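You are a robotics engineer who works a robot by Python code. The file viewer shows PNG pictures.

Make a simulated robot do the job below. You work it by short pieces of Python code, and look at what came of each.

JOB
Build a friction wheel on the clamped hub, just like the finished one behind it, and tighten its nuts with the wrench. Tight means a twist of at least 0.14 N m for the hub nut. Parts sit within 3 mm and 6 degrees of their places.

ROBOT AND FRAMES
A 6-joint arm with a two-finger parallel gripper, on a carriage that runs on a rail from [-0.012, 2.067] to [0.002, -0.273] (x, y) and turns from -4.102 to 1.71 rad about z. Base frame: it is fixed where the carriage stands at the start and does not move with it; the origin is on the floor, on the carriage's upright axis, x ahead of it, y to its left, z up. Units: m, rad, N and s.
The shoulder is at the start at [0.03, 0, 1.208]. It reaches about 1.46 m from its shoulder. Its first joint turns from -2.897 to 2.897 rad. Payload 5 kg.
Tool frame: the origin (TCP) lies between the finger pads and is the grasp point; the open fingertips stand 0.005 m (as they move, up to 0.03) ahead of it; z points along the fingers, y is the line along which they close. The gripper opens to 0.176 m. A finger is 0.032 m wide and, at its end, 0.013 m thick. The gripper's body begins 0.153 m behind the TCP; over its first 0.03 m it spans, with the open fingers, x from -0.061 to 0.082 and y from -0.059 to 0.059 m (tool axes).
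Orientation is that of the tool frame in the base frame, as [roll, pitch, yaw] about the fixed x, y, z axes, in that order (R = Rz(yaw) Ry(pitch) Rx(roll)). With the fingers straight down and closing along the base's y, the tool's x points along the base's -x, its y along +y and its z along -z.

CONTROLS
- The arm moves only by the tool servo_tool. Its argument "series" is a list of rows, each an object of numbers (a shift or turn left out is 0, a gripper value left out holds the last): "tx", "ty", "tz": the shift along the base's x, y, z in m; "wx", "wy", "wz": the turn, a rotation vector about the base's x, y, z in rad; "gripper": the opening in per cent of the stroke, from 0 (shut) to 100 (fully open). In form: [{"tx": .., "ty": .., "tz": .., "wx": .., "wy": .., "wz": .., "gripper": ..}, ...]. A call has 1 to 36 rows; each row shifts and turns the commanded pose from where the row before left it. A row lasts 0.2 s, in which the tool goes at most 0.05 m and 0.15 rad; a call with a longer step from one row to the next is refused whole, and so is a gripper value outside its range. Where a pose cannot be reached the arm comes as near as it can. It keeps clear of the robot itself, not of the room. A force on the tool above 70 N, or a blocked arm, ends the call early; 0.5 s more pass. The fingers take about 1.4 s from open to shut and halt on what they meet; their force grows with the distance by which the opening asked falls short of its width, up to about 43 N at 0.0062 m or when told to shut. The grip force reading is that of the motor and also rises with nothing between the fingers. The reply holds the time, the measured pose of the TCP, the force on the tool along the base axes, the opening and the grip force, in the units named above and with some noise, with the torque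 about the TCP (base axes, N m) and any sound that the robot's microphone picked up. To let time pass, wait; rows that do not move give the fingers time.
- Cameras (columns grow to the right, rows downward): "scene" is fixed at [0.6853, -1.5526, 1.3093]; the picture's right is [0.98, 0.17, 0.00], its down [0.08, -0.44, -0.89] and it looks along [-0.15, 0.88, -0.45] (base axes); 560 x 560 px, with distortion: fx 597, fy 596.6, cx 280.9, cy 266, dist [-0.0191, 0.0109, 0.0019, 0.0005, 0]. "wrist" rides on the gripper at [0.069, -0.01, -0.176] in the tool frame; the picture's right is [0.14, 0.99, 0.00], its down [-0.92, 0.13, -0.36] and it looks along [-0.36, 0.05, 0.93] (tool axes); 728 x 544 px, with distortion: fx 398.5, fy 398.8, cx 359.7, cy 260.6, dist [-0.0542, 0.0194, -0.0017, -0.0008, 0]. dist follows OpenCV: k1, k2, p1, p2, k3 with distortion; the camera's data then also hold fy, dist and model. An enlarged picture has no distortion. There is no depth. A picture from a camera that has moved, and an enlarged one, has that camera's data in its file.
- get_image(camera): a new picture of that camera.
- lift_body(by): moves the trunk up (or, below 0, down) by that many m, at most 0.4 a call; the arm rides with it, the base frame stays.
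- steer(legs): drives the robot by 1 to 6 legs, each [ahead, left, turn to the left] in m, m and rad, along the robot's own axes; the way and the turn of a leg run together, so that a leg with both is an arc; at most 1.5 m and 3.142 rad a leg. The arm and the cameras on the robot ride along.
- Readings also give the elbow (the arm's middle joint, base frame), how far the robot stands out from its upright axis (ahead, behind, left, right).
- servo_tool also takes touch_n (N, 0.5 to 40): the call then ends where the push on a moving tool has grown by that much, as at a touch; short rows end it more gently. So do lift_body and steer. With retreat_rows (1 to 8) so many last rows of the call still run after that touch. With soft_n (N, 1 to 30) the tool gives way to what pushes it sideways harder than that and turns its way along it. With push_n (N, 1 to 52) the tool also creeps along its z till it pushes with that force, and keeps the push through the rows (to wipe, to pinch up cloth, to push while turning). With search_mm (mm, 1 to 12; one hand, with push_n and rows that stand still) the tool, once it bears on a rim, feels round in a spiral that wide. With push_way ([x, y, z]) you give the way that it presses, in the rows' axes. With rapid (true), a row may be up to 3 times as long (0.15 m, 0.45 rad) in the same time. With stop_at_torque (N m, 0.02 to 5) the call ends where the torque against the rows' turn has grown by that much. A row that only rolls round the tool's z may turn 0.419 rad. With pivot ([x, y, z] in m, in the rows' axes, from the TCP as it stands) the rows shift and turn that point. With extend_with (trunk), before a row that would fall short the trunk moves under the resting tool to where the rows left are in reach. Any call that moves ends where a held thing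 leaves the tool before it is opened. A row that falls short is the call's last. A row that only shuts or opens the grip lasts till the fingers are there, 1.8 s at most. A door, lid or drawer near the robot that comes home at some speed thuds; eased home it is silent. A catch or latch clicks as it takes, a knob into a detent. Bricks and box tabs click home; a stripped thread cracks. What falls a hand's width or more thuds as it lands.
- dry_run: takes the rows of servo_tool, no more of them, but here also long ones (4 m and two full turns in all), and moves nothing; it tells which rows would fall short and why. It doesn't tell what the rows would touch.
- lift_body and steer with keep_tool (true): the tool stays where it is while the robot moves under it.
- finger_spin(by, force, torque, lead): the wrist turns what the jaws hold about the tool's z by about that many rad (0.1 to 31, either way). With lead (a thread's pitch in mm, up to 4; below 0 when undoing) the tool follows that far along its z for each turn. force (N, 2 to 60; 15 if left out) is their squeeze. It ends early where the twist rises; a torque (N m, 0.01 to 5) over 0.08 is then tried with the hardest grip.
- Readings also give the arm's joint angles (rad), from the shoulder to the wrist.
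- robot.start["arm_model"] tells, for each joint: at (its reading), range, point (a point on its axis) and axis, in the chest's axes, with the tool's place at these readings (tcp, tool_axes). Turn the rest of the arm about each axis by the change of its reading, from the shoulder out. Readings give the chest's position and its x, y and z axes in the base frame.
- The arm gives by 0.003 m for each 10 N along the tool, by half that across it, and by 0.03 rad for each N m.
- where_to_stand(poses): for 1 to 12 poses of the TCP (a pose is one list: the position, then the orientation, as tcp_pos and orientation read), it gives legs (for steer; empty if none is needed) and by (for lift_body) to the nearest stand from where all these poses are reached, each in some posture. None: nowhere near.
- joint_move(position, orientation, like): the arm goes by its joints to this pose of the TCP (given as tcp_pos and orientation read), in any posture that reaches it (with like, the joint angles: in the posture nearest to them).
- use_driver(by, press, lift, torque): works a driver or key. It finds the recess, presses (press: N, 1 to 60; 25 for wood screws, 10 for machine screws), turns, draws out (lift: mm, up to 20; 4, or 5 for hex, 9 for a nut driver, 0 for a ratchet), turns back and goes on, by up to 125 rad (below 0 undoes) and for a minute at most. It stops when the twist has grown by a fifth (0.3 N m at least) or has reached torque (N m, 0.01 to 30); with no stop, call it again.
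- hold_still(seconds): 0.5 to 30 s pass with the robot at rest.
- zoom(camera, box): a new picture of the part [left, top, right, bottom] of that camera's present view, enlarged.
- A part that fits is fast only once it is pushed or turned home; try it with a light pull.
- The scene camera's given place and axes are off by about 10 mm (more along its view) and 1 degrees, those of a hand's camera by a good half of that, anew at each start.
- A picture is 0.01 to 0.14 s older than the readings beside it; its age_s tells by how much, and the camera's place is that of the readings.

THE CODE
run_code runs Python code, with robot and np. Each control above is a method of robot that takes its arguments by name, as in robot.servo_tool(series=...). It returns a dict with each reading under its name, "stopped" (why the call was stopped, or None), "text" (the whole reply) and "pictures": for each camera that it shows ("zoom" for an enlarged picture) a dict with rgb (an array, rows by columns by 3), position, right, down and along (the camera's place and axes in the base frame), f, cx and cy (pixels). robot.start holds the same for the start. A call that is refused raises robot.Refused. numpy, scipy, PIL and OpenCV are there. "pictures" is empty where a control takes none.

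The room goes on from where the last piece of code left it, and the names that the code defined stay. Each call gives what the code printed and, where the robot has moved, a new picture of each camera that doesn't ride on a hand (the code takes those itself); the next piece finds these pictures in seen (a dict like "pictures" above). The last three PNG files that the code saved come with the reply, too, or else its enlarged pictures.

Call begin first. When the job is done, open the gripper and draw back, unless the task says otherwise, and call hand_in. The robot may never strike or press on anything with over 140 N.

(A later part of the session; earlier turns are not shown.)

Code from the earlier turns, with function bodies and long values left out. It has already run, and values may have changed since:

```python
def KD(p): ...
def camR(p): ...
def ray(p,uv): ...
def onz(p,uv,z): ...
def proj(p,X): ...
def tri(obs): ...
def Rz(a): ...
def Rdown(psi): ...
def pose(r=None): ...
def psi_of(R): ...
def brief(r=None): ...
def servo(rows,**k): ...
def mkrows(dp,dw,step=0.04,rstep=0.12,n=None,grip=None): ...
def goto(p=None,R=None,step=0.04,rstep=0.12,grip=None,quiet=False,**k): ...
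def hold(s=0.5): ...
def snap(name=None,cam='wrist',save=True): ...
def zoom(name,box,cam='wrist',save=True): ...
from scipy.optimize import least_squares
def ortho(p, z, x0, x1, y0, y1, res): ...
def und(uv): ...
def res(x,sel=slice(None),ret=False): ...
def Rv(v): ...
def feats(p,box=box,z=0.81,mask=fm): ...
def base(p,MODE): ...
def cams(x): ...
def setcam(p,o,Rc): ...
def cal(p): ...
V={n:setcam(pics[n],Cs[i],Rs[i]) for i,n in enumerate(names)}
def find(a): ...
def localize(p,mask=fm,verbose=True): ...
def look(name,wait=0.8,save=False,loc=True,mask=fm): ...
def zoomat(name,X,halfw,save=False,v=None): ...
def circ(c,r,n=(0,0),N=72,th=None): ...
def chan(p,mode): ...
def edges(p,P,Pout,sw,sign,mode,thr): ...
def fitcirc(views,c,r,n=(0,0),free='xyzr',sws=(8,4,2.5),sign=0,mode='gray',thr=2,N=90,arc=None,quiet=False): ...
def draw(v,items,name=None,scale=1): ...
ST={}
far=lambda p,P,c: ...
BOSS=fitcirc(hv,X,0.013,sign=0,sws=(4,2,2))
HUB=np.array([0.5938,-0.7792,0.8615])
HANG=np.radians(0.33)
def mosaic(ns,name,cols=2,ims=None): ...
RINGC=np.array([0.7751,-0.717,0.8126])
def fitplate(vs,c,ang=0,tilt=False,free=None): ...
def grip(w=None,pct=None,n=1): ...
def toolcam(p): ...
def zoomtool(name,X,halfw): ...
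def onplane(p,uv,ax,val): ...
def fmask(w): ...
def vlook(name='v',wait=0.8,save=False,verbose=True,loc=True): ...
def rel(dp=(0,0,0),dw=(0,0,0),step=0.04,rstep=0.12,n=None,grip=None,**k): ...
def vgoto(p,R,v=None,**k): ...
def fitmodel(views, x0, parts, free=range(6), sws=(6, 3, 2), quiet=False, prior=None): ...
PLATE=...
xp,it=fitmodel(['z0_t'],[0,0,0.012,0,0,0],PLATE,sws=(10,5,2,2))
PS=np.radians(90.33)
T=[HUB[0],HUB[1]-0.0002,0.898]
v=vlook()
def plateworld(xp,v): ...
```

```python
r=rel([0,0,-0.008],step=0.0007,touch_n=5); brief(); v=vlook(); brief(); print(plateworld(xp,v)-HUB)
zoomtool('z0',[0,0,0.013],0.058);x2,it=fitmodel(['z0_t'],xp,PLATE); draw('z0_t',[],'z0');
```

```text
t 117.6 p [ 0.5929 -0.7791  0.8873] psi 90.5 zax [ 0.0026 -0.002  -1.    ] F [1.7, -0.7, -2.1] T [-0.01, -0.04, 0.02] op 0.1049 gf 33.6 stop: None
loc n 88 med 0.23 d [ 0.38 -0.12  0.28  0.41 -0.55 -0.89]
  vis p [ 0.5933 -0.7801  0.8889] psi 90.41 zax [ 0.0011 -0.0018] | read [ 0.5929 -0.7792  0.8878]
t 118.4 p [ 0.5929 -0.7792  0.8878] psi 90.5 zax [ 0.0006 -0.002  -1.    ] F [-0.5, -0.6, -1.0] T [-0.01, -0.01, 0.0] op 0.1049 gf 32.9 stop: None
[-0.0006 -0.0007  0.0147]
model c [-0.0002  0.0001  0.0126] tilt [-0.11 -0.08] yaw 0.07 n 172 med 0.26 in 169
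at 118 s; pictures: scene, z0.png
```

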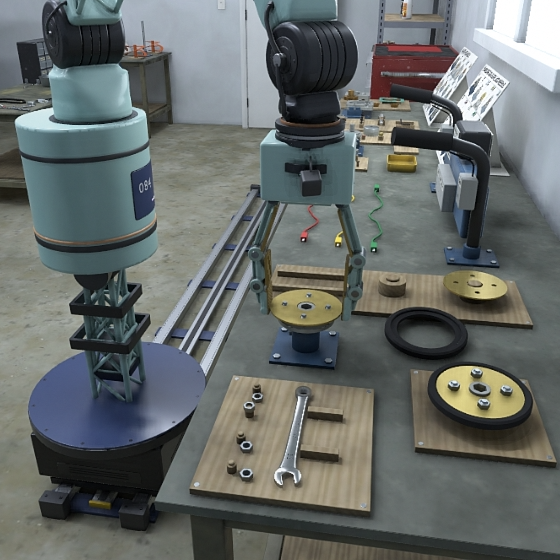

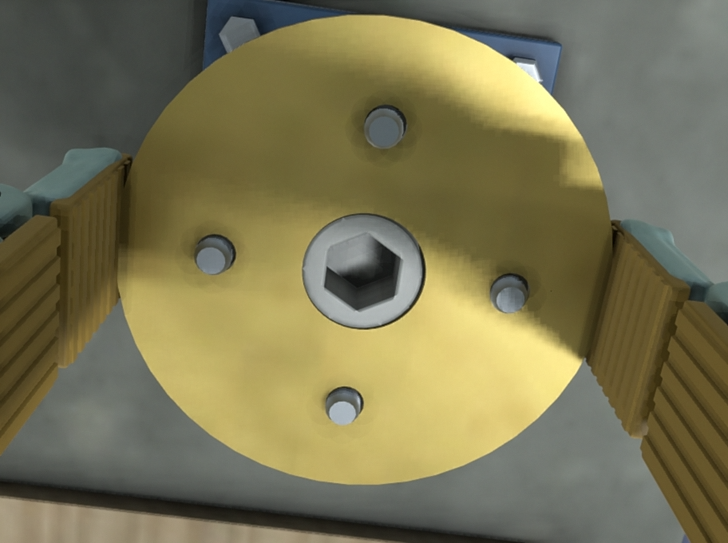

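```python
r=rel([0,0.0003,-0.015],step=0.0008,touch_n=5); brief(); v=vlook(); brief(); print(plateworld(xp,v)-HUB)
zoomtool('z0',[0,0,0.013],0.058);x2,it=fitmodel(['z0_t'],xp,PLATE[:1],free=[0,1,2]); draw('z0_t',[],'z0');
```

```text
t 122.7 p [ 0.5943 -0.7809  0.8783] psi 90.5 zax [ 0.0006  0.     -1.    ] F [0.1, 0.6, -0.8] T [0.07, 0.02, 0.03] op 0.1049 gf 33.3 stop: stopped in row 19: the force on the tool changed by as much as was asked; the commanded pose now lies on the row's line, as far along as the tool got
loc n 85 med 0.21 d [-0.15  0.59 -0.95 -0.22 -0.01 -0.01]
  vis p [ 0.5932 -0.78    0.8764] psi 90.44 zax [ 0.0008 -0.0002] | read [ 0.5943 -0.7809  0.8783]
t 123.5 p [ 0.5943 -0.7809  0.8783] psi 90.5 zax [ 0.0006  0.     -1.    ] F [-0.1, 0.3, -0.1] T [0.06, 0.02, 0.02] op 0.1049 gf 33.2 stop: None
[-0.0006 -0.0006  0.0022]
model c [-0.0002  0.0001  0.0127] tilt [-0.08 -0.29] yaw 0.01 n 104 med 0.23 in 104
at 124 s; pictures: scene, z0.png
```

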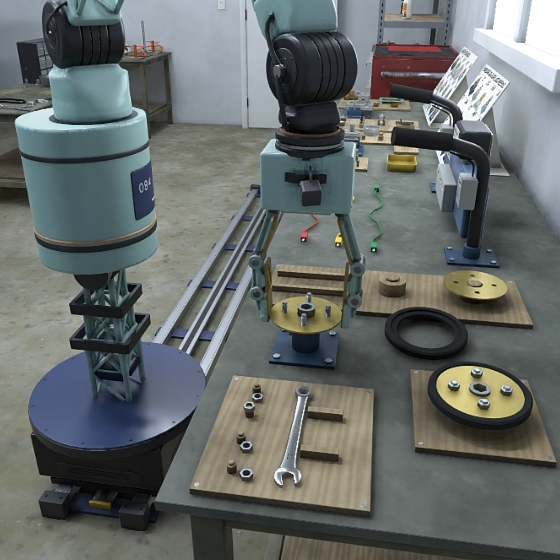

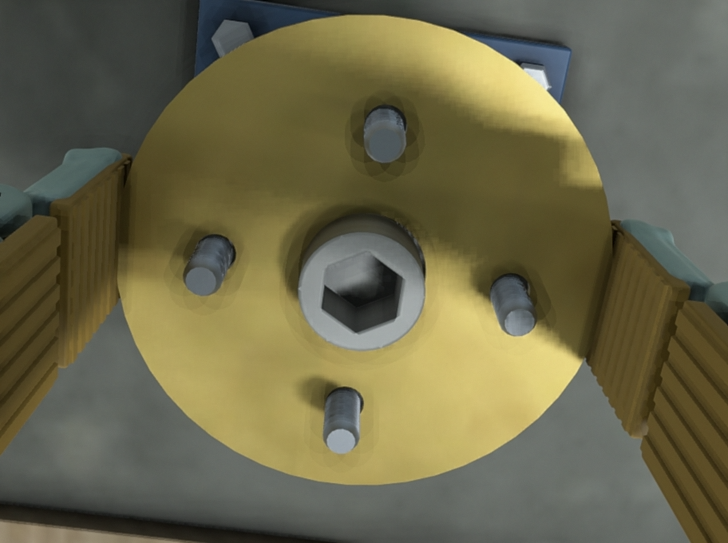

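```python
grip(0.112); grip(0.142); brief()
rel([0,0,0.05],step=0.015)
vlook(); zoomat('z0',HUB,0.06); x,it=fitmodel(['z0'],list(HUB+[0,0,0.002])+[0,0,HANG],PLATE[:1],free=[0,1,2]); PL1=x
Rring=Rv([np.radians(4.6),0,0])@Rdown(np.pi/2); nring=-Rring[:,2]
goto(RINGC+nring*0.10,Rring,step=0.03,quiet=True)
goto(RINGC+nring*0.045,Rring,step=0.015,quiet=True); vlook(save=True)
zoomat('z1',RINGC,0.07)
RING=[([0,0,0.0057],0.054,1,'log',90,0,0.7),([0,0,0.003],0.0449,0,'log',90,0,0.7),([0,0,0.0068],0.0607,-1,'log',90,0,0.7)]
xr,it=fitmodel(['z1'],list(RINGC)+[0.08,0,0],RING,free=range(5),sws=(5,3,2)); draw('z1',it,'z1');
```

```text
t 125.1 p [ 0.5942 -0.7809  0.8783] psi 90.5 zax [ 0.0006  0.     -1.    ] F [-0.6, 0.0, -0.7] T [-0.01, -0.03, 0.03] op 0.1417 gf 0.0 stop: None
loc n 106 med 0.19 d [-0.04  0.75 -0.15  1.2  -0.04 -0.33]
  vis p [ 0.5932 -0.7802  0.9262] psi 90.42 zax [0.0004 0.0006] | read [ 0.5935 -0.7806  0.9265]
model c [ 0.5931 -0.7796  0.8636] tilt [0. 0.] yaw 0.33 n 120 med 0.24 in 120
loc n 22 med 0.27 d [ 0.65 -0.34 -0.51 -0.76 -0.32 -0.29]
  vis p [ 0.7754 -0.7215  0.8578] psi 89.72 zax [0.0072 0.0869] | read [ 0.7744 -0.7207  0.8585]
model c [ 0.7754 -0.7172  0.8126] tilt [4.56 0.13] yaw 0.00 n 220 med 0.33 in 171
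at 131 s; pictures: scene, v.png, z1.png
```

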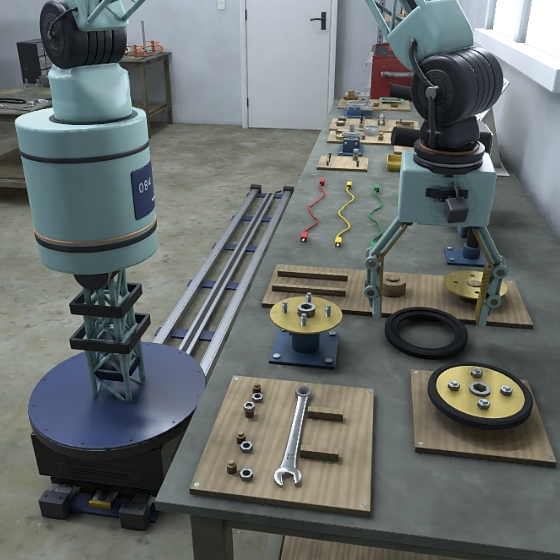

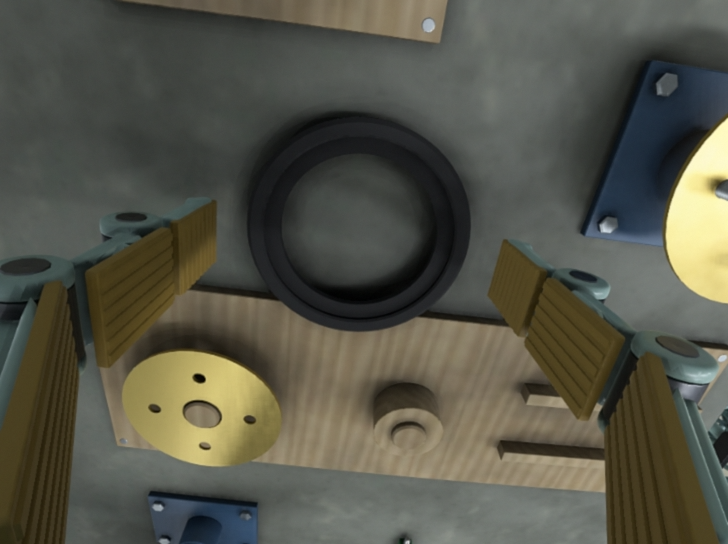

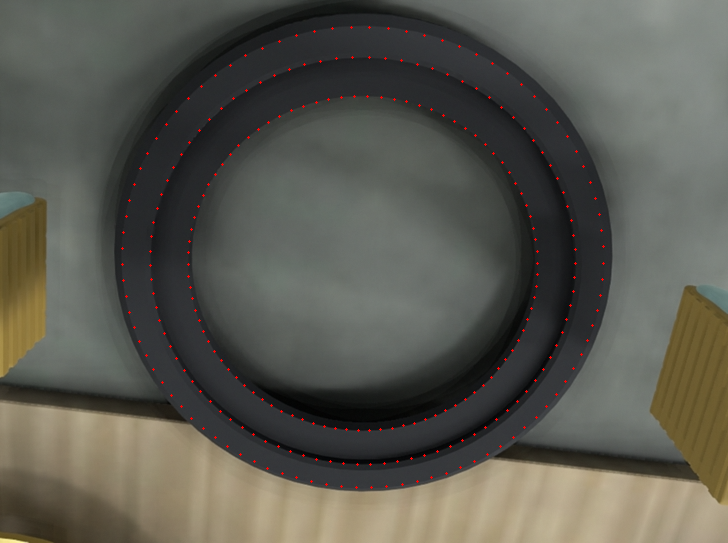

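```python
vgoto(xr[:3]+nring*0.0103,Rring,step=0.004,touch_n=5); brief(); vlook()
grip(0.133); brief()
grip(0.121); hold(0.5); brief(); vlook(save=True)
```

```text
t 133.2 p [ 0.7763 -0.7171  0.8226] psi 90.3 zax [-0.002   0.0789 -0.9969] F [-0.1, 0.3, 0.1] T [0.03, 0.02, -0.03] op 0.1417 gf 0.1 stop: None
loc n 20 med 0.3 d [ 0.16  0.14 -0.3  -0.58 -0.29 -0.17]
  vis p [ 0.7753 -0.7169  0.8229] psi 90.21 zax [-0.0012  0.0785] | read [ 0.7761 -0.717   0.823 ]
t 134.5 p [ 0.7762 -0.717   0.823 ] psi 90.3 zax [-0.002   0.0789 -0.9969] F [0.0, -0.5, -0.5] T [-0.01, 0.02, 0.01] op 0.1324 gf 0.1 stop: None
t 135.6 p [ 0.7755 -0.7175  0.8245] psi 90.3 zax [-0.002   0.0789 -0.9969] F [-0.7, 0.2, 0.7] T [0.04, -0.01, -0.05] op 0.1259 gf 26.9 stop: None
loc n 18 med 0.37 d [ 0.4   0.5  -1.05 -0.14 -0.53 -0.17]
  vis p [ 0.7753 -0.7168  0.823 ] psi 90.21 zax [-0.0011  0.0789] | read [ 0.7755 -0.7175  0.8245]
at 136 s; pictures: scene, v.png
```

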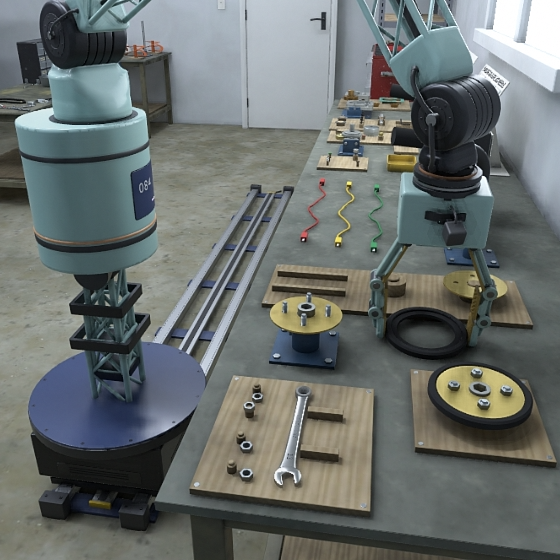

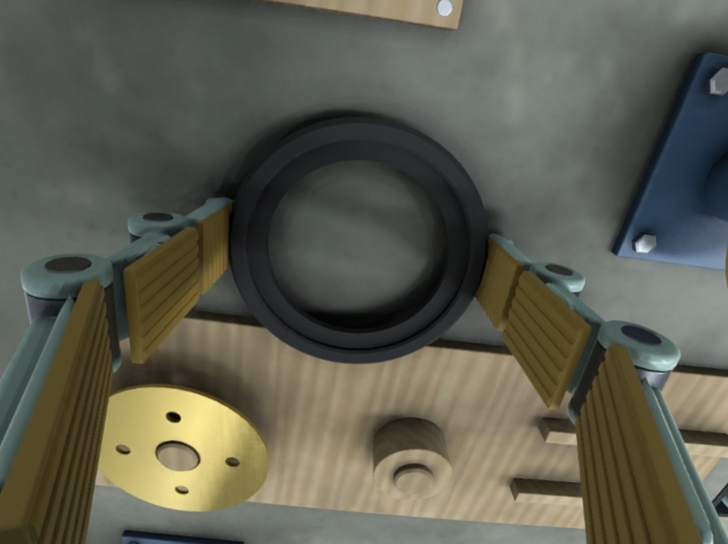

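```python
rel([0,0,0.015],step=0.003); brief()
rel([0,0,0.09],step=0.015); hold(0.5); brief()
goto([HUB[0],HUB[1],0.925],Rdown(np.pi/2),step=0.02,rstep=0.03); vlook(save=True)
zoomtool('z0',[0,0,0.010],0.068)
RINGT=[([0,0,-q[0][2]],)+q[1:] for q in RING]
xr,it=fitmodel(['z0_t'],[0,0,0.0103,0,0,0],RINGT,free=range(5),sws=(6,3,2)); draw('z0_t',it,'z0');
```

```text
t 137.7 p [ 0.7739 -0.7157  0.8375] psi 90.3 zax [-0.002   0.0769 -0.997 ] F [0.2, -0.1, -0.3] T [-0.03, -0.02, 0.0] op 0.1259 gf 26.5 stop: None
t 139.9 p [ 0.775  -0.7172  0.928 ] psi 90.3 zax [-0.002   0.0789 -0.9969] F [0.5, 0.7, -0.7] T [-0.02, 0.0, -0.02] op 0.1259 gf 26.4 stop: None
t 142.3 p [ 0.5935 -0.7795  0.9255] psi 89.9 zax [ 0.0066  0.004  -1.    ] F [-0.9, -0.5, 0.1] T [0.01, -0.01, 0.0] op 0.1259 gf 26.6 stop: None
loc n 92 med 0.24 d [ 0.75  0.11 -0.38  0.23 -0.57 -0.08]
  vis p [ 0.5943 -0.7788  0.925 ] psi 89.96 zax [0.0037 0.0026] | read [ 0.594  -0.7794  0.9254]
model c [ 0.0008 -0.      0.0101] tilt [0.26 0.41] yaw 0.00 n 208 med 0.37 in 182
at 143 s; pictures: scene, v.png, z0.png
```

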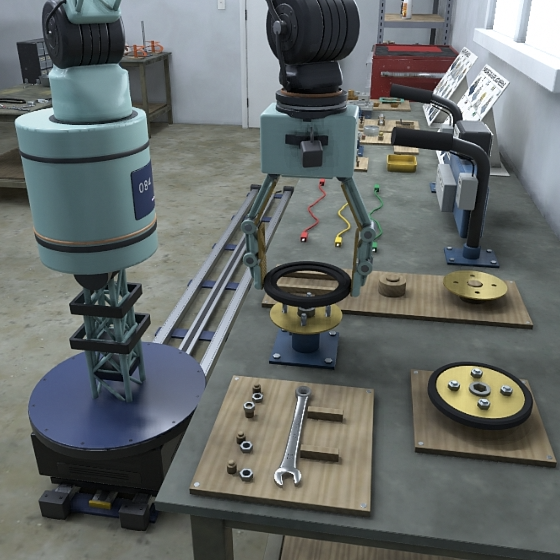

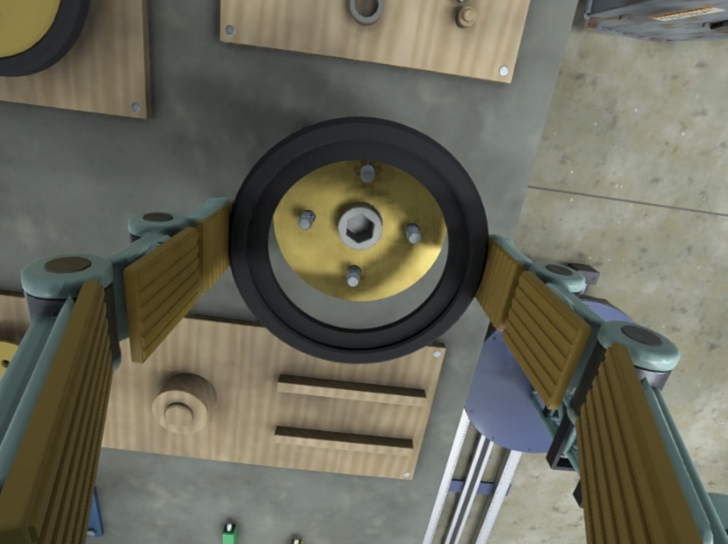

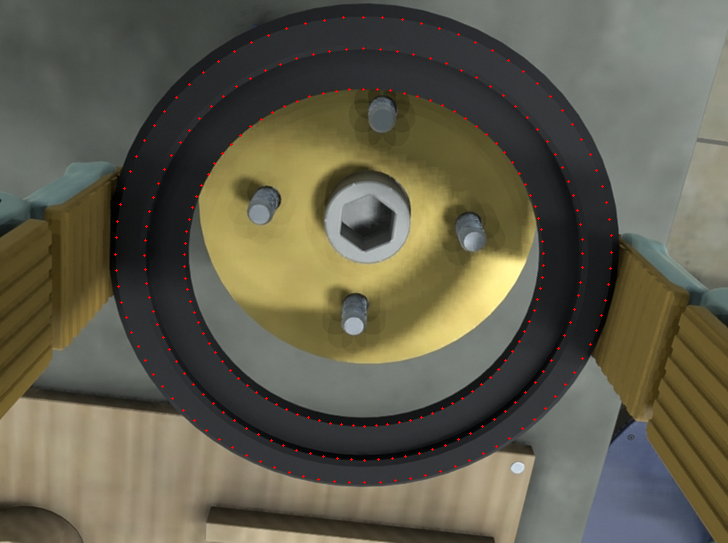

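```python
HUBM=[([0.032*np.cos(a),0.032*np.sin(a),0.0194],0.00297,0,'gray',32,0,1.5) for a in np.arange(4)*np.pi/2]+[([0,0,0.0138],0.01296,0,'gray',72,0,1.5)]
def hubfit(zn,parts=HUBM,free=(0,1,2,5),quiet=False,sws=(4,2,1.5)):
    return fitmodel([zn],list(HUB)+[0,0,HANG],parts,free=free,sws=sws,quiet=quiet)
xh,it=hubfit('z0')
arcfar=[([0,0,0],0.0535,-1,'yel',120,1,4)]
x1,it2=fitmodel(['z0'],PL1,arcfar,free=[0,1]); print('plate-hub',x1[:3]-xh[:3])
Rd=Rdown(np.pi/2)
tgt=np.r_[HUB[0]-0.0004,HUB[1]-0.0003,0.8666+0.008]-Rd@xr[:3]
vgoto(tgt,Rd,step=0.005,touch_n=4); brief(); v=vlook()
zoomtool('z0',[0,0,0.010],0.068)
xh,it=hubfit('z0'); xr,it2=fitmodel(['z0_t'],xr,RINGT,free=range(5),sws=(3,2))
print('ring-hub',v['pt']+v['Rt']@xr[:3]-xh[:3]); draw('z0',it,'z0');
```

```text
model c [ 0.5935 -0.7795  0.861 ] tilt [0. 0.] yaw 0.23 n 162 med 0.38 in 137
model c [ 0.5931 -0.7797  0.8636] tilt [0. 0.] yaw 0.33 n 61 med 0.22 in 61
plate-hub [-0.0004 -0.0002  0.0025]
t 145.4 p [ 0.5922 -0.7803  0.8843] psi 89.8 zax [ 0.0036  0.003  -1.    ] F [-0.8, 0.2, -0.9] T [0.01, 0.0, 0.02] op 0.1259 gf 26.9 stop: None
loc n 87 med 0.23 d [ 0.07  0.38 -0.35 -0.7  -0.25  1.09]
  vis p [ 0.5926 -0.7795  0.8845] psi 89.94 zax [-0.0042 -0.0004] | read [ 0.5923 -0.7803  0.8841]
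model c [ 0.5936 -0.7795  0.8613] tilt [0. 0.] yaw 0.32 n 181 med 0.30 in 168
model c [0.0006 0.     0.0107] tilt [ 0.2  -0.07] yaw 0.00 n 211 med 0.41 in 160
ring-hub [-0.0011 -0.0007  0.0125]
at 146 s; pictures: scene, z0.png
```

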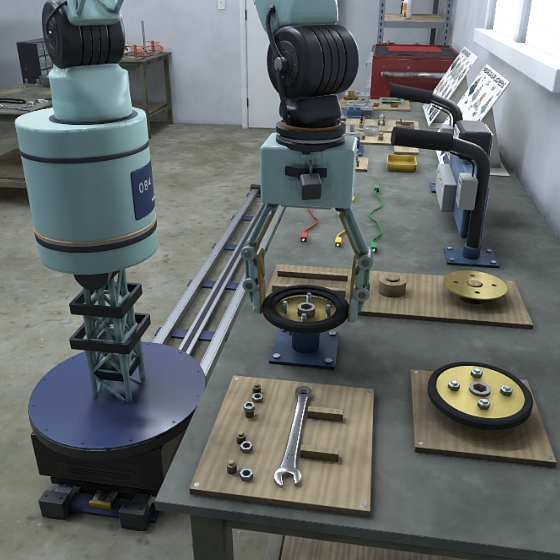

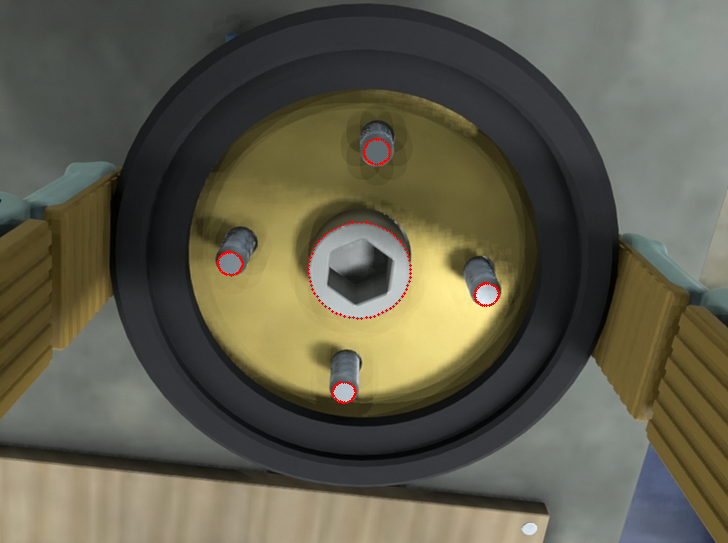

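```python
def ringstate():
    global xh,xr
    v=vlook(verbose=False); zoomtool('z0',[0,0,0.010],0.068)
    xh,it=hubfit('z0',quiet=True); xr,it2=fitmodel(['z0_t'],xr,RINGT,free=range(5),sws=(3,2),quiet=True)
    d=v['pt']+v['Rt']@xr[:3]-xh[:3]; n=v['Rt']@Rv([xr[3],xr[4],0])[:,2]
    print('ring-hub',d*1000,'normal',n,'in tool',xr[:3]*1000); draw('z0',[],'z0'); brief(); return d
rel([0.0009,0.0006,0]); d=ringstate()
r=rel([0,0,-0.010],step=0.0007,touch_n=6); brief(); d=ringstate()
```

```text
ring-hub [-0.0785 -0.618  12.2722] normal [ 0.0012  0.0008 -1.    ] in tool [ 0.7223  0.0304 10.6122]
t 147.4 p [ 0.5927 -0.78    0.885 ] psi 89.8 zax [-0.0046  0.     -1.    ] F [0.2, 0.7, -0.5] T [0.03, 0.01, 0.01] op 0.1259 gf 27.0 stop: None
t 151.0 p [ 0.593  -0.7782  0.8784] psi 89.9 zax [-0.0036  0.     -1.    ] F [-1.1, 0.2, 0.2] T [0.01, 0.01, 0.01] op 0.1259 gf 26.6 stop: stopped in row 15: the force on the tool changed by as much as was asked; the commanded pose now lies on the row's line, as far along as the tool got
ring-hub [-0.1581  0.4294  5.1568] normal [ 0.0028  0.0015 -1.    ] in tool [ 0.7138  0.0589 10.6096]
t 151.8 p [ 0.593  -0.7782  0.8784] psi 89.9 zax [-0.0036  0.     -1.    ] F [-0.2, 0.3, 0.4] T [-0.03, -0.05, 0.04] op 0.1259 gf 26.7 stop: None
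at 152 s; pictures: scene, z0.png
```

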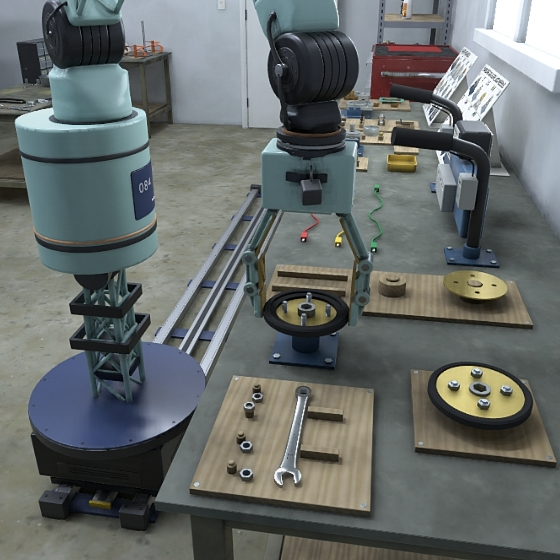

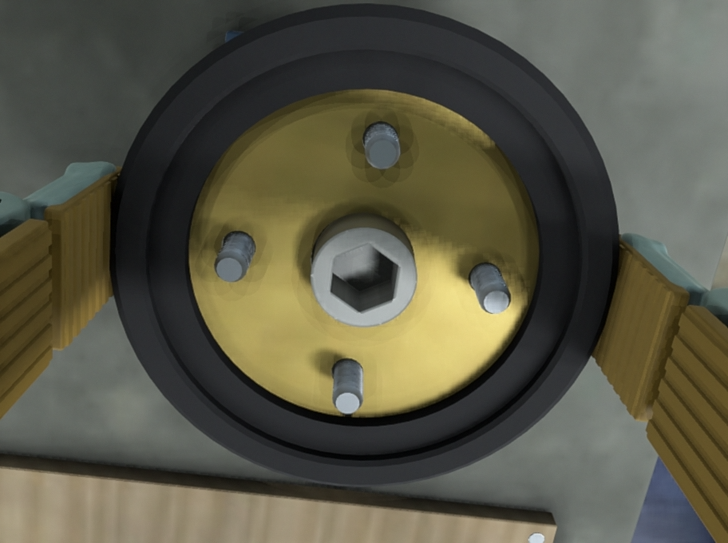

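```python
grip(0.132); grip(0.142); brief()
rel([0,0,0.05],step=0.015)
v=vlook(); zoomat('z0',HUB+[0,0,0.005],0.07)
xh,it=hubfit('z0'); xrw,it2=fitmodel(['z0'],list(HUB+[0,0,0.005])+[0,0,0],RING,free=range(5),sws=(4,3,2)); print('ring-hub',(xrw[:3]-xh[:3])*1000); draw('z0',it2,'z0')
grip(0.120)
PS=np.radians(90.35)
P2=np.array([0.8628,-0.5822,0.8367])
goto([P2[0],P2[1]-0.02,0.925],Rdown(PS),step=0.03,quiet=True)
goto([P2[0],P2[1],0.88],Rdown(PS),step=0.01,touch_n=5); v=vlook(save=True)
zoomat('z1',P2,0.058); x2,it=fitmodel(['z1'],list(P2)+[0,0,HANG],PLATE,free=[0,1,2,5]); draw('z1',it,'z1');
```

```text
t 152.9 p [ 0.5933 -0.7782  0.8785] psi 89.9 zax [-0.0036  0.     -1.    ] F [0.4, 0.7, -0.4] T [-0.01, -0.02, 0.01] op 0.142 gf 0.2 stop: None
loc n 103 med 0.18 d [ 1.26  0.42  0.   -0.05 -0.78  1.26]
  vis p [ 0.5938 -0.7782  0.9273] psi 89.99 zax [-0.0035 -0.0002] | read [ 0.593  -0.7787  0.927 ]
model c [ 0.5936 -0.7793  0.8611] tilt [0. 0.] yaw 0.38 n 176 med 0.28 in 160
model c [ 0.5934 -0.7788  0.8665] tilt [ 0.11 -0.39] yaw 0.00 n 217 med 0.31 in 171
ring-hub [-0.1955  0.4407  5.3356]
t 160.5 p [ 0.864  -0.5811  0.8807] psi 90.4 zax [ 0.0056 -0.001  -1.    ] F [-0.4, 0.2, 0.6] T [-0.02, 0.0, 0.03] op 0.1198 gf 0.0 stop: None
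loc n 12 med 0.42 d [ 0.64  0.87 -0.75  0.36 -0.04  0.19]
  vis p [ 0.8633 -0.5809  0.8798] psi 90.39 zax [0.0052 0.0008] | read [ 0.864  -0.5812  0.8809]
model c [ 0.863  -0.5821  0.8371] tilt [0. 0.] yaw 0.39 n 188 med 0.25 in 188
at 161 s; pictures: scene, z0.png, v.png, z1.png
```

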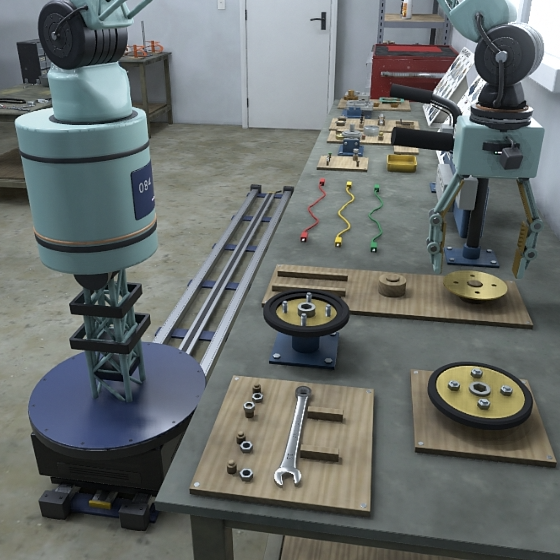

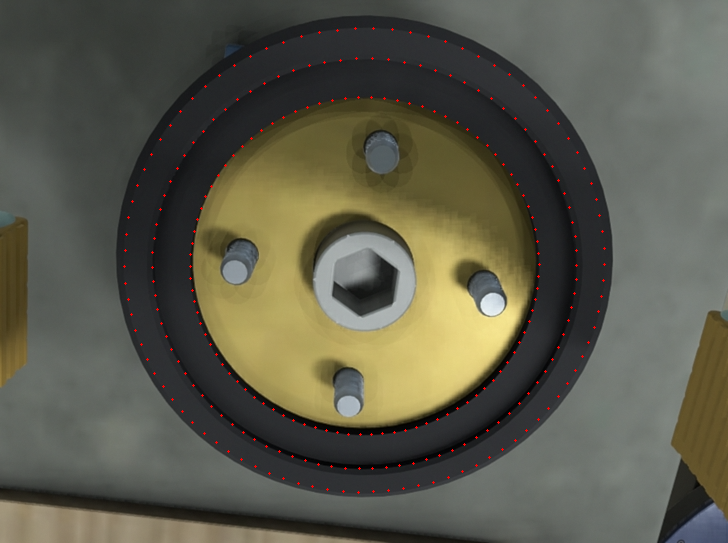

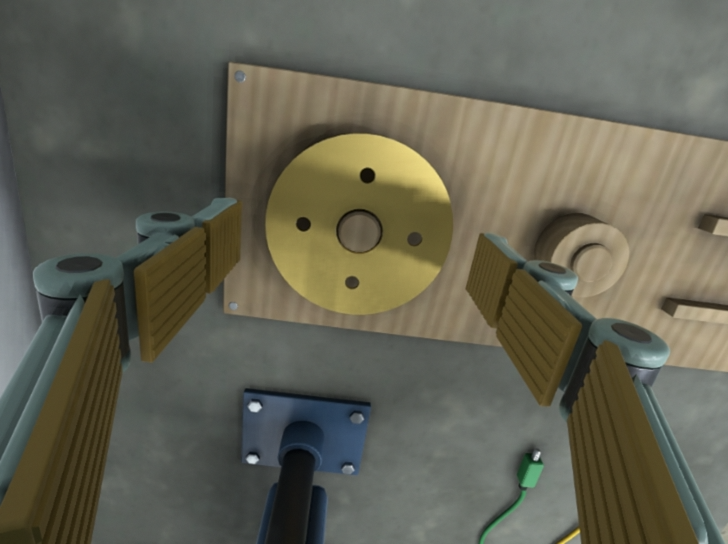

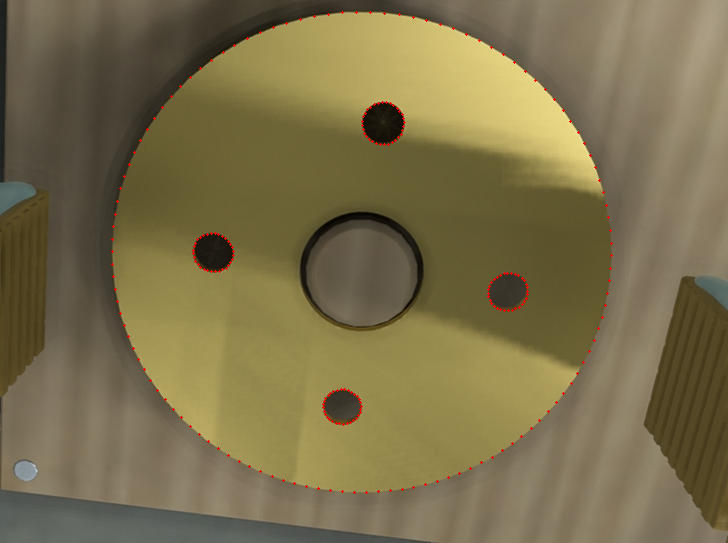

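```python
vgoto(x2[:3]+[0,0,0.0152],Rdown(PS),step=0.004,touch_n=5); brief(); v=vlook()
zoomtool('z0',[0,0,0.015],0.058); xp,it=fitmodel(['z0_t'],[0,0,0.015,0,0,0],PLATE,sws=(8,4,2,2))
if abs(xp[2]-0.0152)>0.0008 or abs(xp[1])>0.0008 or abs(xp[0])>0.001:
    rel(v['Rt']@(xp[:3]-[0,0,0.0152])); v=vlook()
    zoomtool('z0',[0,0,0.015],0.058); xp,it=fitmodel(['z0_t'],[0,0,0.015,0,0,0],PLATE,sws=(8,4,2,2))
grip(0.111); grip(0.100); hold(0.5); brief(); v=vlook()
zoomtool('z0',[0,0,0.015],0.058); xp,it=fitmodel(['z0_t'],xp,PLATE,sws=(4,2,2)); draw('z0_t',[],'z0');
```

```text
t 163.2 p [ 0.8632 -0.5835  0.8525] psi 90.4 zax [ 0.0056  0.001  -1.    ] F [-0.3, 0.7, -0.8] T [0.01, -0.02, 0.01] op 0.1197 gf 0.1 stop: None
loc: few 9
  vis p [ 0.8632 -0.5836  0.8525] psi 90.37 zax [ 0.0054 -0.0002] | read [ 0.8632 -0.5837  0.8526]
model c [-0.0004  0.0006  0.015 ] tilt [-0.25 -0.24] yaw -0.00 n 188 med 0.24 in 188
t 165.8 p [ 0.8632 -0.5837  0.8527] psi 90.4 zax [ 0.0056  0.001  -1.    ] F [0.8, -0.5, 0.6] T [0.02, 0.01, 0.02] op 0.1051 gf 32.9 stop: None
loc: few 7
  vis p [ 0.8632 -0.5836  0.8525] psi 90.37 zax [ 0.0044 -0.0002] | read [ 0.8632 -0.5837  0.8527]
model c [-0.0004  0.0001  0.0149] tilt [-0.07 -0.08] yaw 0.00 n 175 med 0.21 in 173
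at 167 s; pictures: scene, z0.png
```

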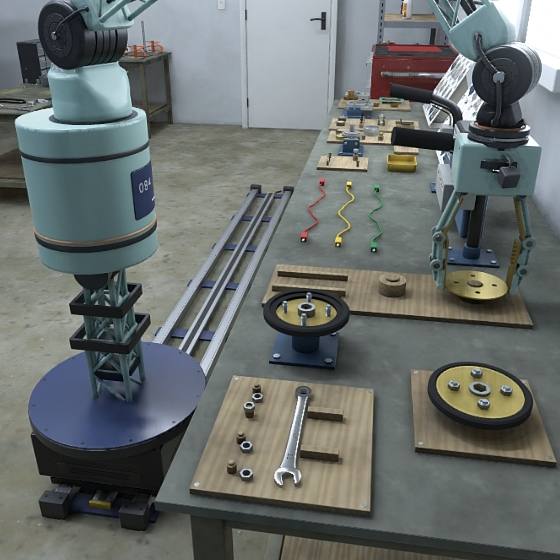

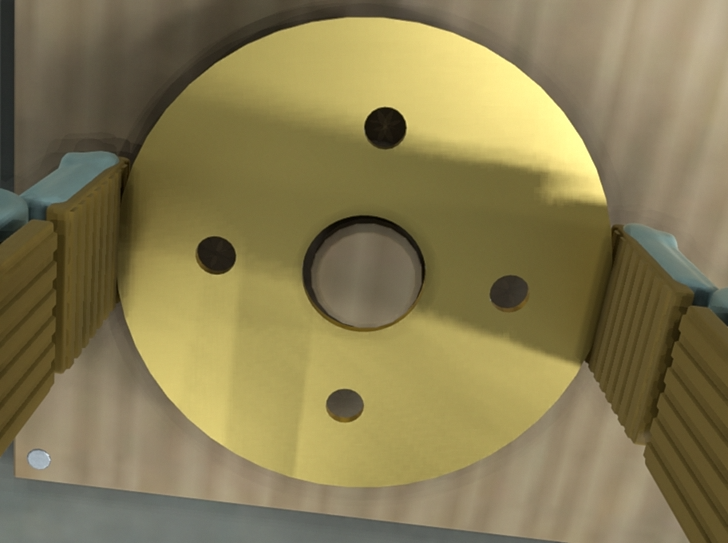

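```python
rel([0,0,0.012],step=0.002); v=vlook(verbose=False); brief()
zoomtool('z0',[0,0,0.015],0.058); xp,it=fitmodel(['z0_t'],xp,PLATE,sws=(4,2,2))
assert abs(xp[2]-0.015)<0.001
rel([0,-0.01,0.065],step=0.012)
goto([HUB[0],HUB[1],0.925],Rdown(PS),step=0.02); v=vlook()
zoomtool('z0',[0,0,0.015],0.058); xp,it=fitmodel(['z0_t'],xp,PLATE,sws=(4,2,2))
HUBV=np.array([0.5936,-0.7793,0.8613])
Rd=Rdown(PS)
vgoto(HUBV+[0,0,0.0196+0.002+0.0025]-Rd@xp[:3],Rd,step=0.005,touch_n=4); brief(); v=vlook()
print((plateworld(xp,v)-HUBV)*1000)
zoomtool('z0',[0,0,0.015],0.04)
draw('z0',[circ(s[:3],0.003,N=16) for s in ST.values()]+[BOSS],'z0');
```

```text
t 168.8 p [ 0.8621 -0.5822  0.8641] psi 90.4 zax [ 0.0066  0.001  -1.    ] F [0.2, 0.3, -2.1] T [0.0, 0.03, -0.02] op 0.1051 gf 33.0 stop: None
model c [-0.0004  0.0001  0.015 ] tilt [-0.06 -0.16] yaw 0.01 n 175 med 0.23 in 172
t 174.3 p [ 0.5931 -0.7799  0.9249] psi 90.3 zax [ 0.0036  0.006  -1.    ] F [0.0, -0.2, -1.7] T [0.04, -0.04, 0.01] op 0.1051 gf 33.2 stop: None
loc n 97 med 0.22 d [ 0.36  0.63 -0.86  0.96 -0.4  -0.44]
  vis p [ 0.5947 -0.7788  0.925 ] psi 90.36 zax [-0.0001  0.0028] | read [ 0.5941 -0.7793  0.9268]
model c [-0.0004  0.0001  0.0149] tilt [-0.09 -0.27] yaw -0.04 n 162 med 0.25 in 159
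t 176.5 p [ 0.5916 -0.7798  0.9011] psi 90.3 zax [-0.0016  0.004  -1.    ] F [0.0, -0.1, -2.1] T [-0.01, -0.04, -0.01] op 0.1051 gf 33.2 stop: None
loc n 85 med 0.22 d [ 0.84  0.87 -0.53  0.62  0.05  0.04]
  vis p [ 0.5929 -0.7794  0.9005] psi 90.35 zax [-0.0006  0.0024] | read [ 0.5917 -0.7799  0.9015]
[-0.8076  0.3334 24.2191]
at 177 s; pictures: scene, z0.png
```

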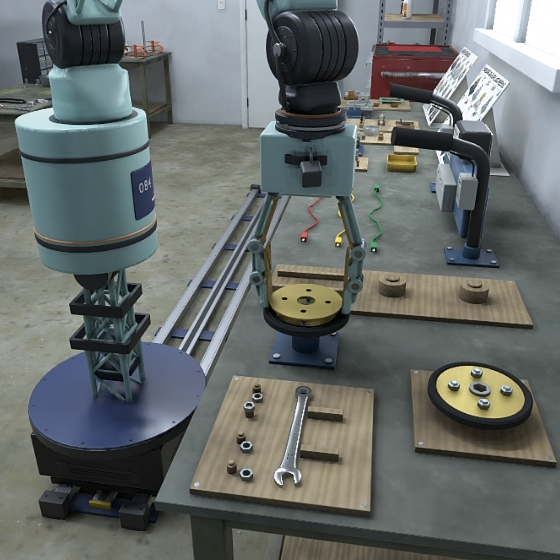

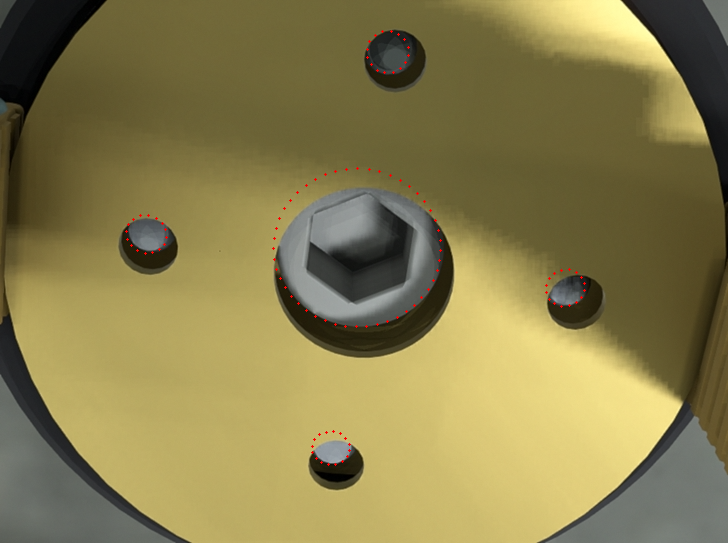

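```python
rel([0.0008,-0.0002,0]); v=vlook(verbose=False); print((plateworld(xp,v)-HUBV)*1000)
r=rel([0,0,-0.009],step=0.0005,touch_n=3); brief(); v=vlook(); brief(); print((plateworld(xp,v)-HUBV)*1000)
zoomtool('z0',[0,0,0.015],0.062);x2,it=fitmodel(['z0_t'],xp,PLATE[:1],free=range(5)); draw('z0_t',[],'z0');
zoom('z1',[255,270,355,370],cam='scene');
```

```text
[ 0.3822 -0.4199 24.6938]
t 181.5 p [ 0.5935 -0.7796  0.8957] psi 90.3 zax [-0.0006 -0.     -1.    ] F [1.4, 0.0, 0.2] T [0.02, 0.0, -0.01] op 0.1051 gf 33.4 stop: stopped in row 13: the force on the tool changed by as much as was asked; the commanded pose now lies on the row's line, as far along as the tool got
loc n 87 med 0.23 d [ 0.25  0.47 -0.19  0.92 -0.47 -0.15]
  vis p [ 0.594  -0.7796  0.8962] psi 90.35 zax [0.0004 0.0017] | read [ 0.5935 -0.7796  0.8957]
t 182.3 p [ 0.5935 -0.7796  0.8957] psi 90.3 zax [-0.0006 -0.     -1.    ] F [0.2, -1.2, -0.2] T [-0.01, -0.06, 0.02] op 0.1051 gf 33.2 stop: None
[ 0.3108  0.0747 20.0117]
model c [-0.0004  0.0001  0.0148] tilt [-0.16 -0.22] yaw -0.04 n 106 med 0.23 in 106
at 182 s; pictures: scene, z0.png, z1.png
```

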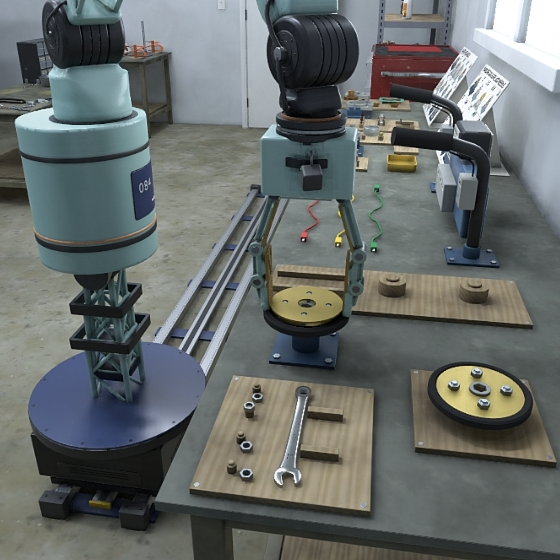

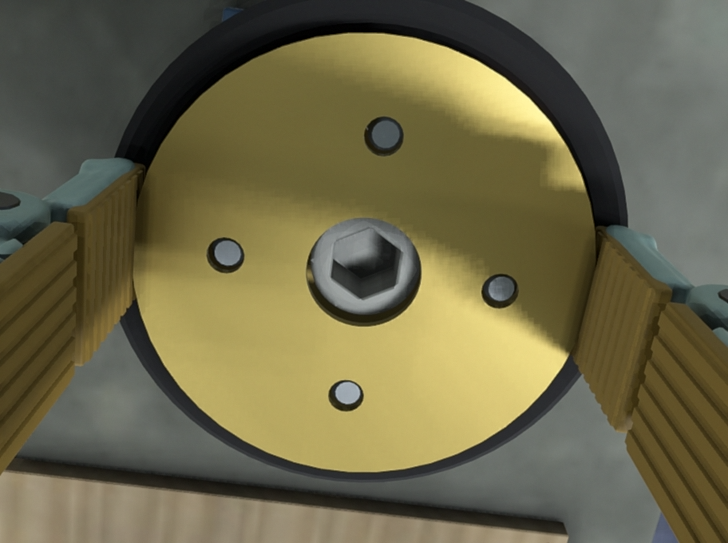

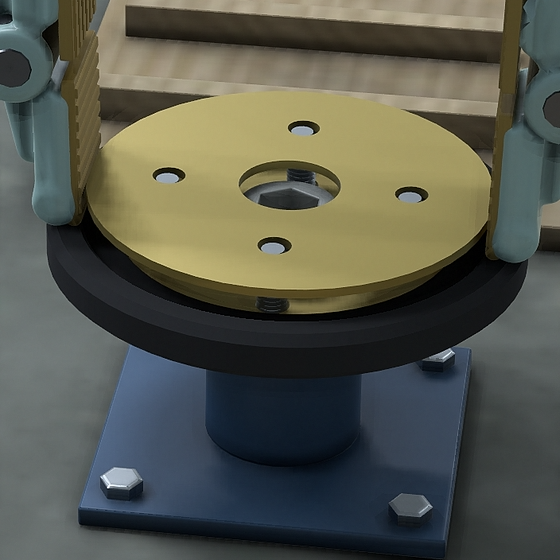

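```python
r=rel([0,0,-0.004],step=0.0004,touch_n=7); brief(); v=vlook(); brief(); 
zoomtool('z0',[0,0,0.015],0.062);x2,it=fitmodel(['z0_t'],xp,PLATE[:1],free=range(5)); draw('z0_t',[],'z0');print((plateworld(x2,v)-HUBV)*1000)
zoom('z1',[255,270,355,370],cam='scene');
```

```text
t 184.8 p [ 0.5935 -0.7796  0.8957] psi 90.3 zax [-0.0016  0.001  -1.    ] F [-0.6, -0.2, 1.2] T [-0.07, -0.08, -0.04] op 0.1051 gf 33.0 stop: stopped in row 10: the force on the tool changed by as much as was asked; the commanded pose now lies on the row's line, as far along as the tool got
loc n 83 med 0.23 d [ 0.24  0.5  -0.2   0.91  0.18 -0.7 ]
  vis p [ 0.594  -0.7796  0.8962] psi 90.35 zax [0.0004 0.0024] | read [ 0.5935 -0.7796  0.8957]
t 185.6 p [ 0.5935 -0.7796  0.8957] psi 90.4 zax [ 0.0006  0.001  -1.    ] F [-0.1, 0.0, -0.5] T [-0.01, -0.03, -0.04] op 0.1051 gf 32.6 stop: None
model c [-0.0003  0.0001  0.0147] tilt [-0.08 -0.21] yaw -0.04 n 107 med 0.21 in 106
[ 0.3067  0.0465 20.1681]
at 186 s; pictures: scene, z0.png, z1.png
```

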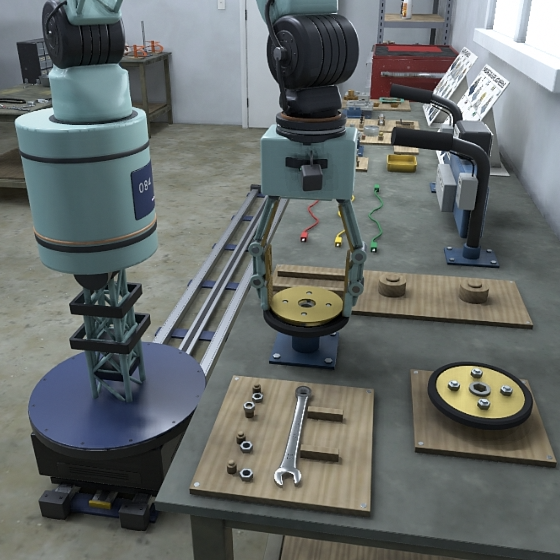

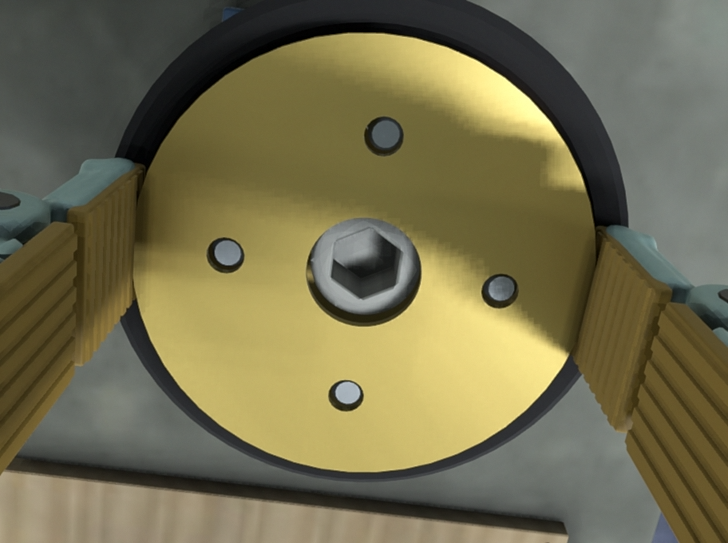

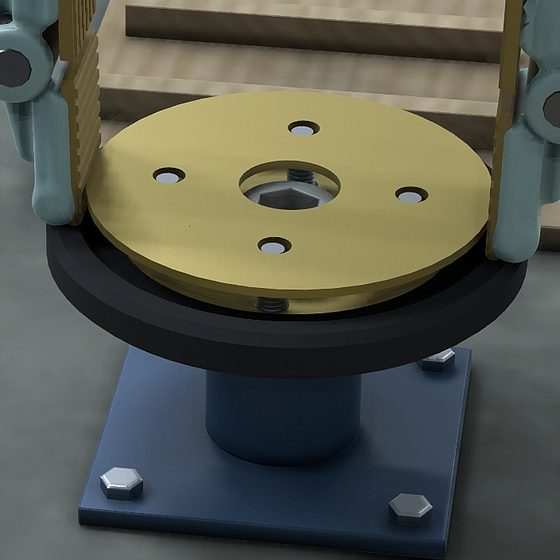

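```python
r=grip(0.111); hold(0.8); brief(); print(r['text'])
v=vlook(); zoomat('z0',HUBV+[0,0,0.01],0.065)
xh,it=hubfit('z0'); x2,it=fitmodel(['z0'],list(HUBV+[0,0,0.010])+[0,0,HANG],PLATE[:1],free=range(5),sws=(14,6,2,2)); print((x2[:3]-xh[:3])*1000); draw('z0',it,'z0')
zoom('z1',[255,270,355,370],cam='scene');
```

```text
t 187.1 p [ 0.5934 -0.7796  0.8957] psi 90.4 zax [ 0.0006  0.001  -1.    ] F [0.6, -0.2, -0.1] T [-0.01, -0.03, 0.0] op 0.1108 gf 0.1 stop: None
t: 186.3
tcp_pos: [0.5934, -0.7796, 0.8957]
orientation: [-3.141, 0.001, -1.564]
ft_force: [0.2, -0.4, 0.0]
mean force: [-0.14, -0.12, -0.23]
ft_torque: [0.04, 0.01, 0.0]
opening: 0.1108
gripper_force: 0.1
joint angles: [0.757, 0.819, 0.0, 1.813, 0.002, 0.511, -2.335]
elbow: [0.4, -0.5969, 1.6207]
joints allow a turn about the tool's z of: [5.236, -0.698]
trunk travel left (down, up): [-0.175, 0.175]
robot x, y, heading: [-0.0011, -0.2475, 0.002]
stands out: [0.679, 0.247, 2.547, 0.621]
chest position: [0.0003, -0.249, 1.2084]
chest axes: [[1.0, 0.0, 0.0], [0.0, 1.0, 0.0], [0.0, 0.0, 1.0]]
loc n 87 med 0.22 d [ 0.33  0.58 -0.22  0.49  0.22 -0.43]
  vis p [ 0.594  -0.7795  0.8962] psi 90.36 zax [0.0003 0.002 ] | read [ 0.5934 -0.7796  0.8957]
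model c [ 0.5936 -0.7794  0.8611] tilt [0. 0.] yaw 0.26 n 171 med 0.30 in 154
model c [ 0.5934 -0.7794  0.8717] tilt [ 0.23 -0.04] yaw 0.33 n 120 med 0.23 in 120
[-0.1906  0.0442 10.6066]
at 188 s; pictures: scene, z0.png, z1.png
```

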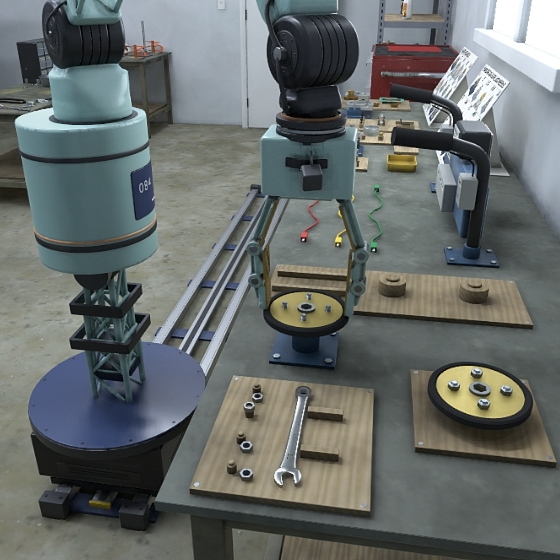

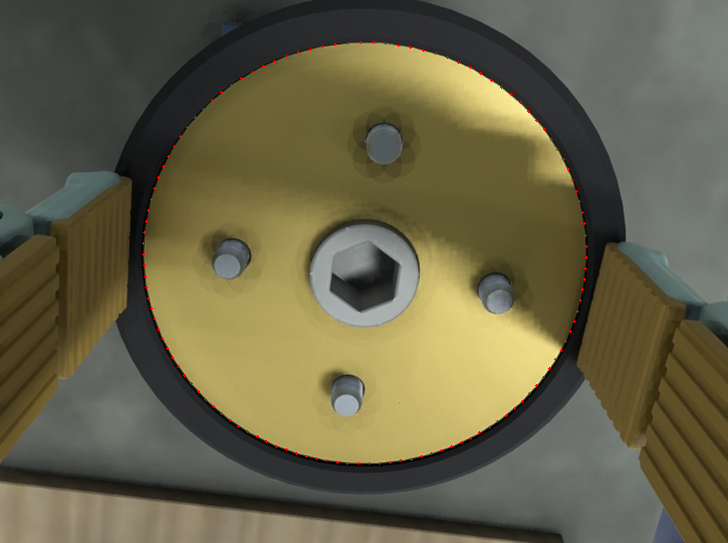

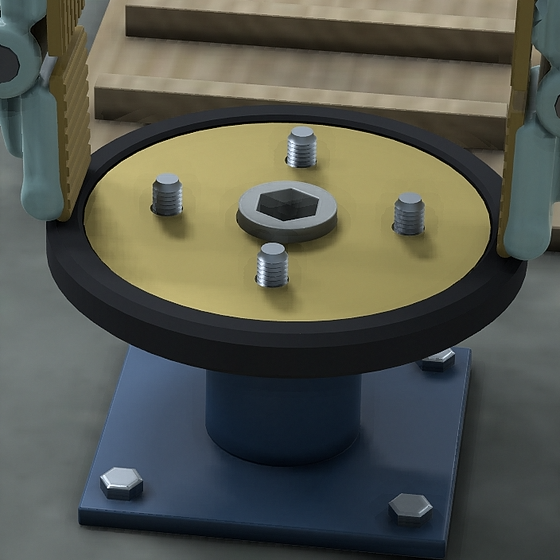

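```python
rel([0,0,0.04],step=0.01); grip(0.176)
NUT0=[np.array([0.5505,-0.924,0.817]),np.array([0.547,-0.958,0.83]),np.array([0.556,-1.015,0.817]),np.array([0.565,-1.058,0.817])]
goto([0.60,-0.97,0.93],Rdown(0),step=0.03,quiet=True); vlook('n_a',save=True)
for i,X in enumerate(NUT0): zoomat(f'na{i}',X,0.02)
zoomat('wa0',[0.61,-0.907,0.815],0.02); zoomat('wa1',[0.612,-1.055,0.815],0.025); zoomat('wa',[0.612,-0.985,0.815],0.07)
goto([0.53,-0.99,0.92],Rdown(0),step=0.03,quiet=True); vlook('n_b')
for i,X in enumerate(NUT0): zoomat(f'nb{i}',X,0.02)
zoomat('wb0',[0.61,-0.907,0.815],0.02); zoomat('wb1',[0.612,-1.055,0.815],0.025); zoomat('wb',[0.612,-0.985,0.815],0.07)
mosaic([f'n{a}{i}' for i in range(4) for a in 'ab'],'m1'); mosaic(['wa0','wb0','wa1','wb1','wa','wb'],'m2')
```

```text
loc n 171 med 0.2 d [ 0.24 -0.58 -0.36  0.14 -0.1   1.28]
  vis p [ 0.6014 -0.9692  0.9301] psi -0.16 zax [-0.0014  0.0062] | read [ 0.6011 -0.9693  0.9301]
loc n 119 med 0.25 d [ 0.03 -0.22 -0.96 -0.56 -0.32  0.67]
  vis p [ 0.5296 -0.9905  0.9205] psi -0.16 zax [ 0.     -0.0028] | read [ 0.5289 -0.9908  0.9215]
at 196 s; pictures: scene, n_a.png, m2.png
```

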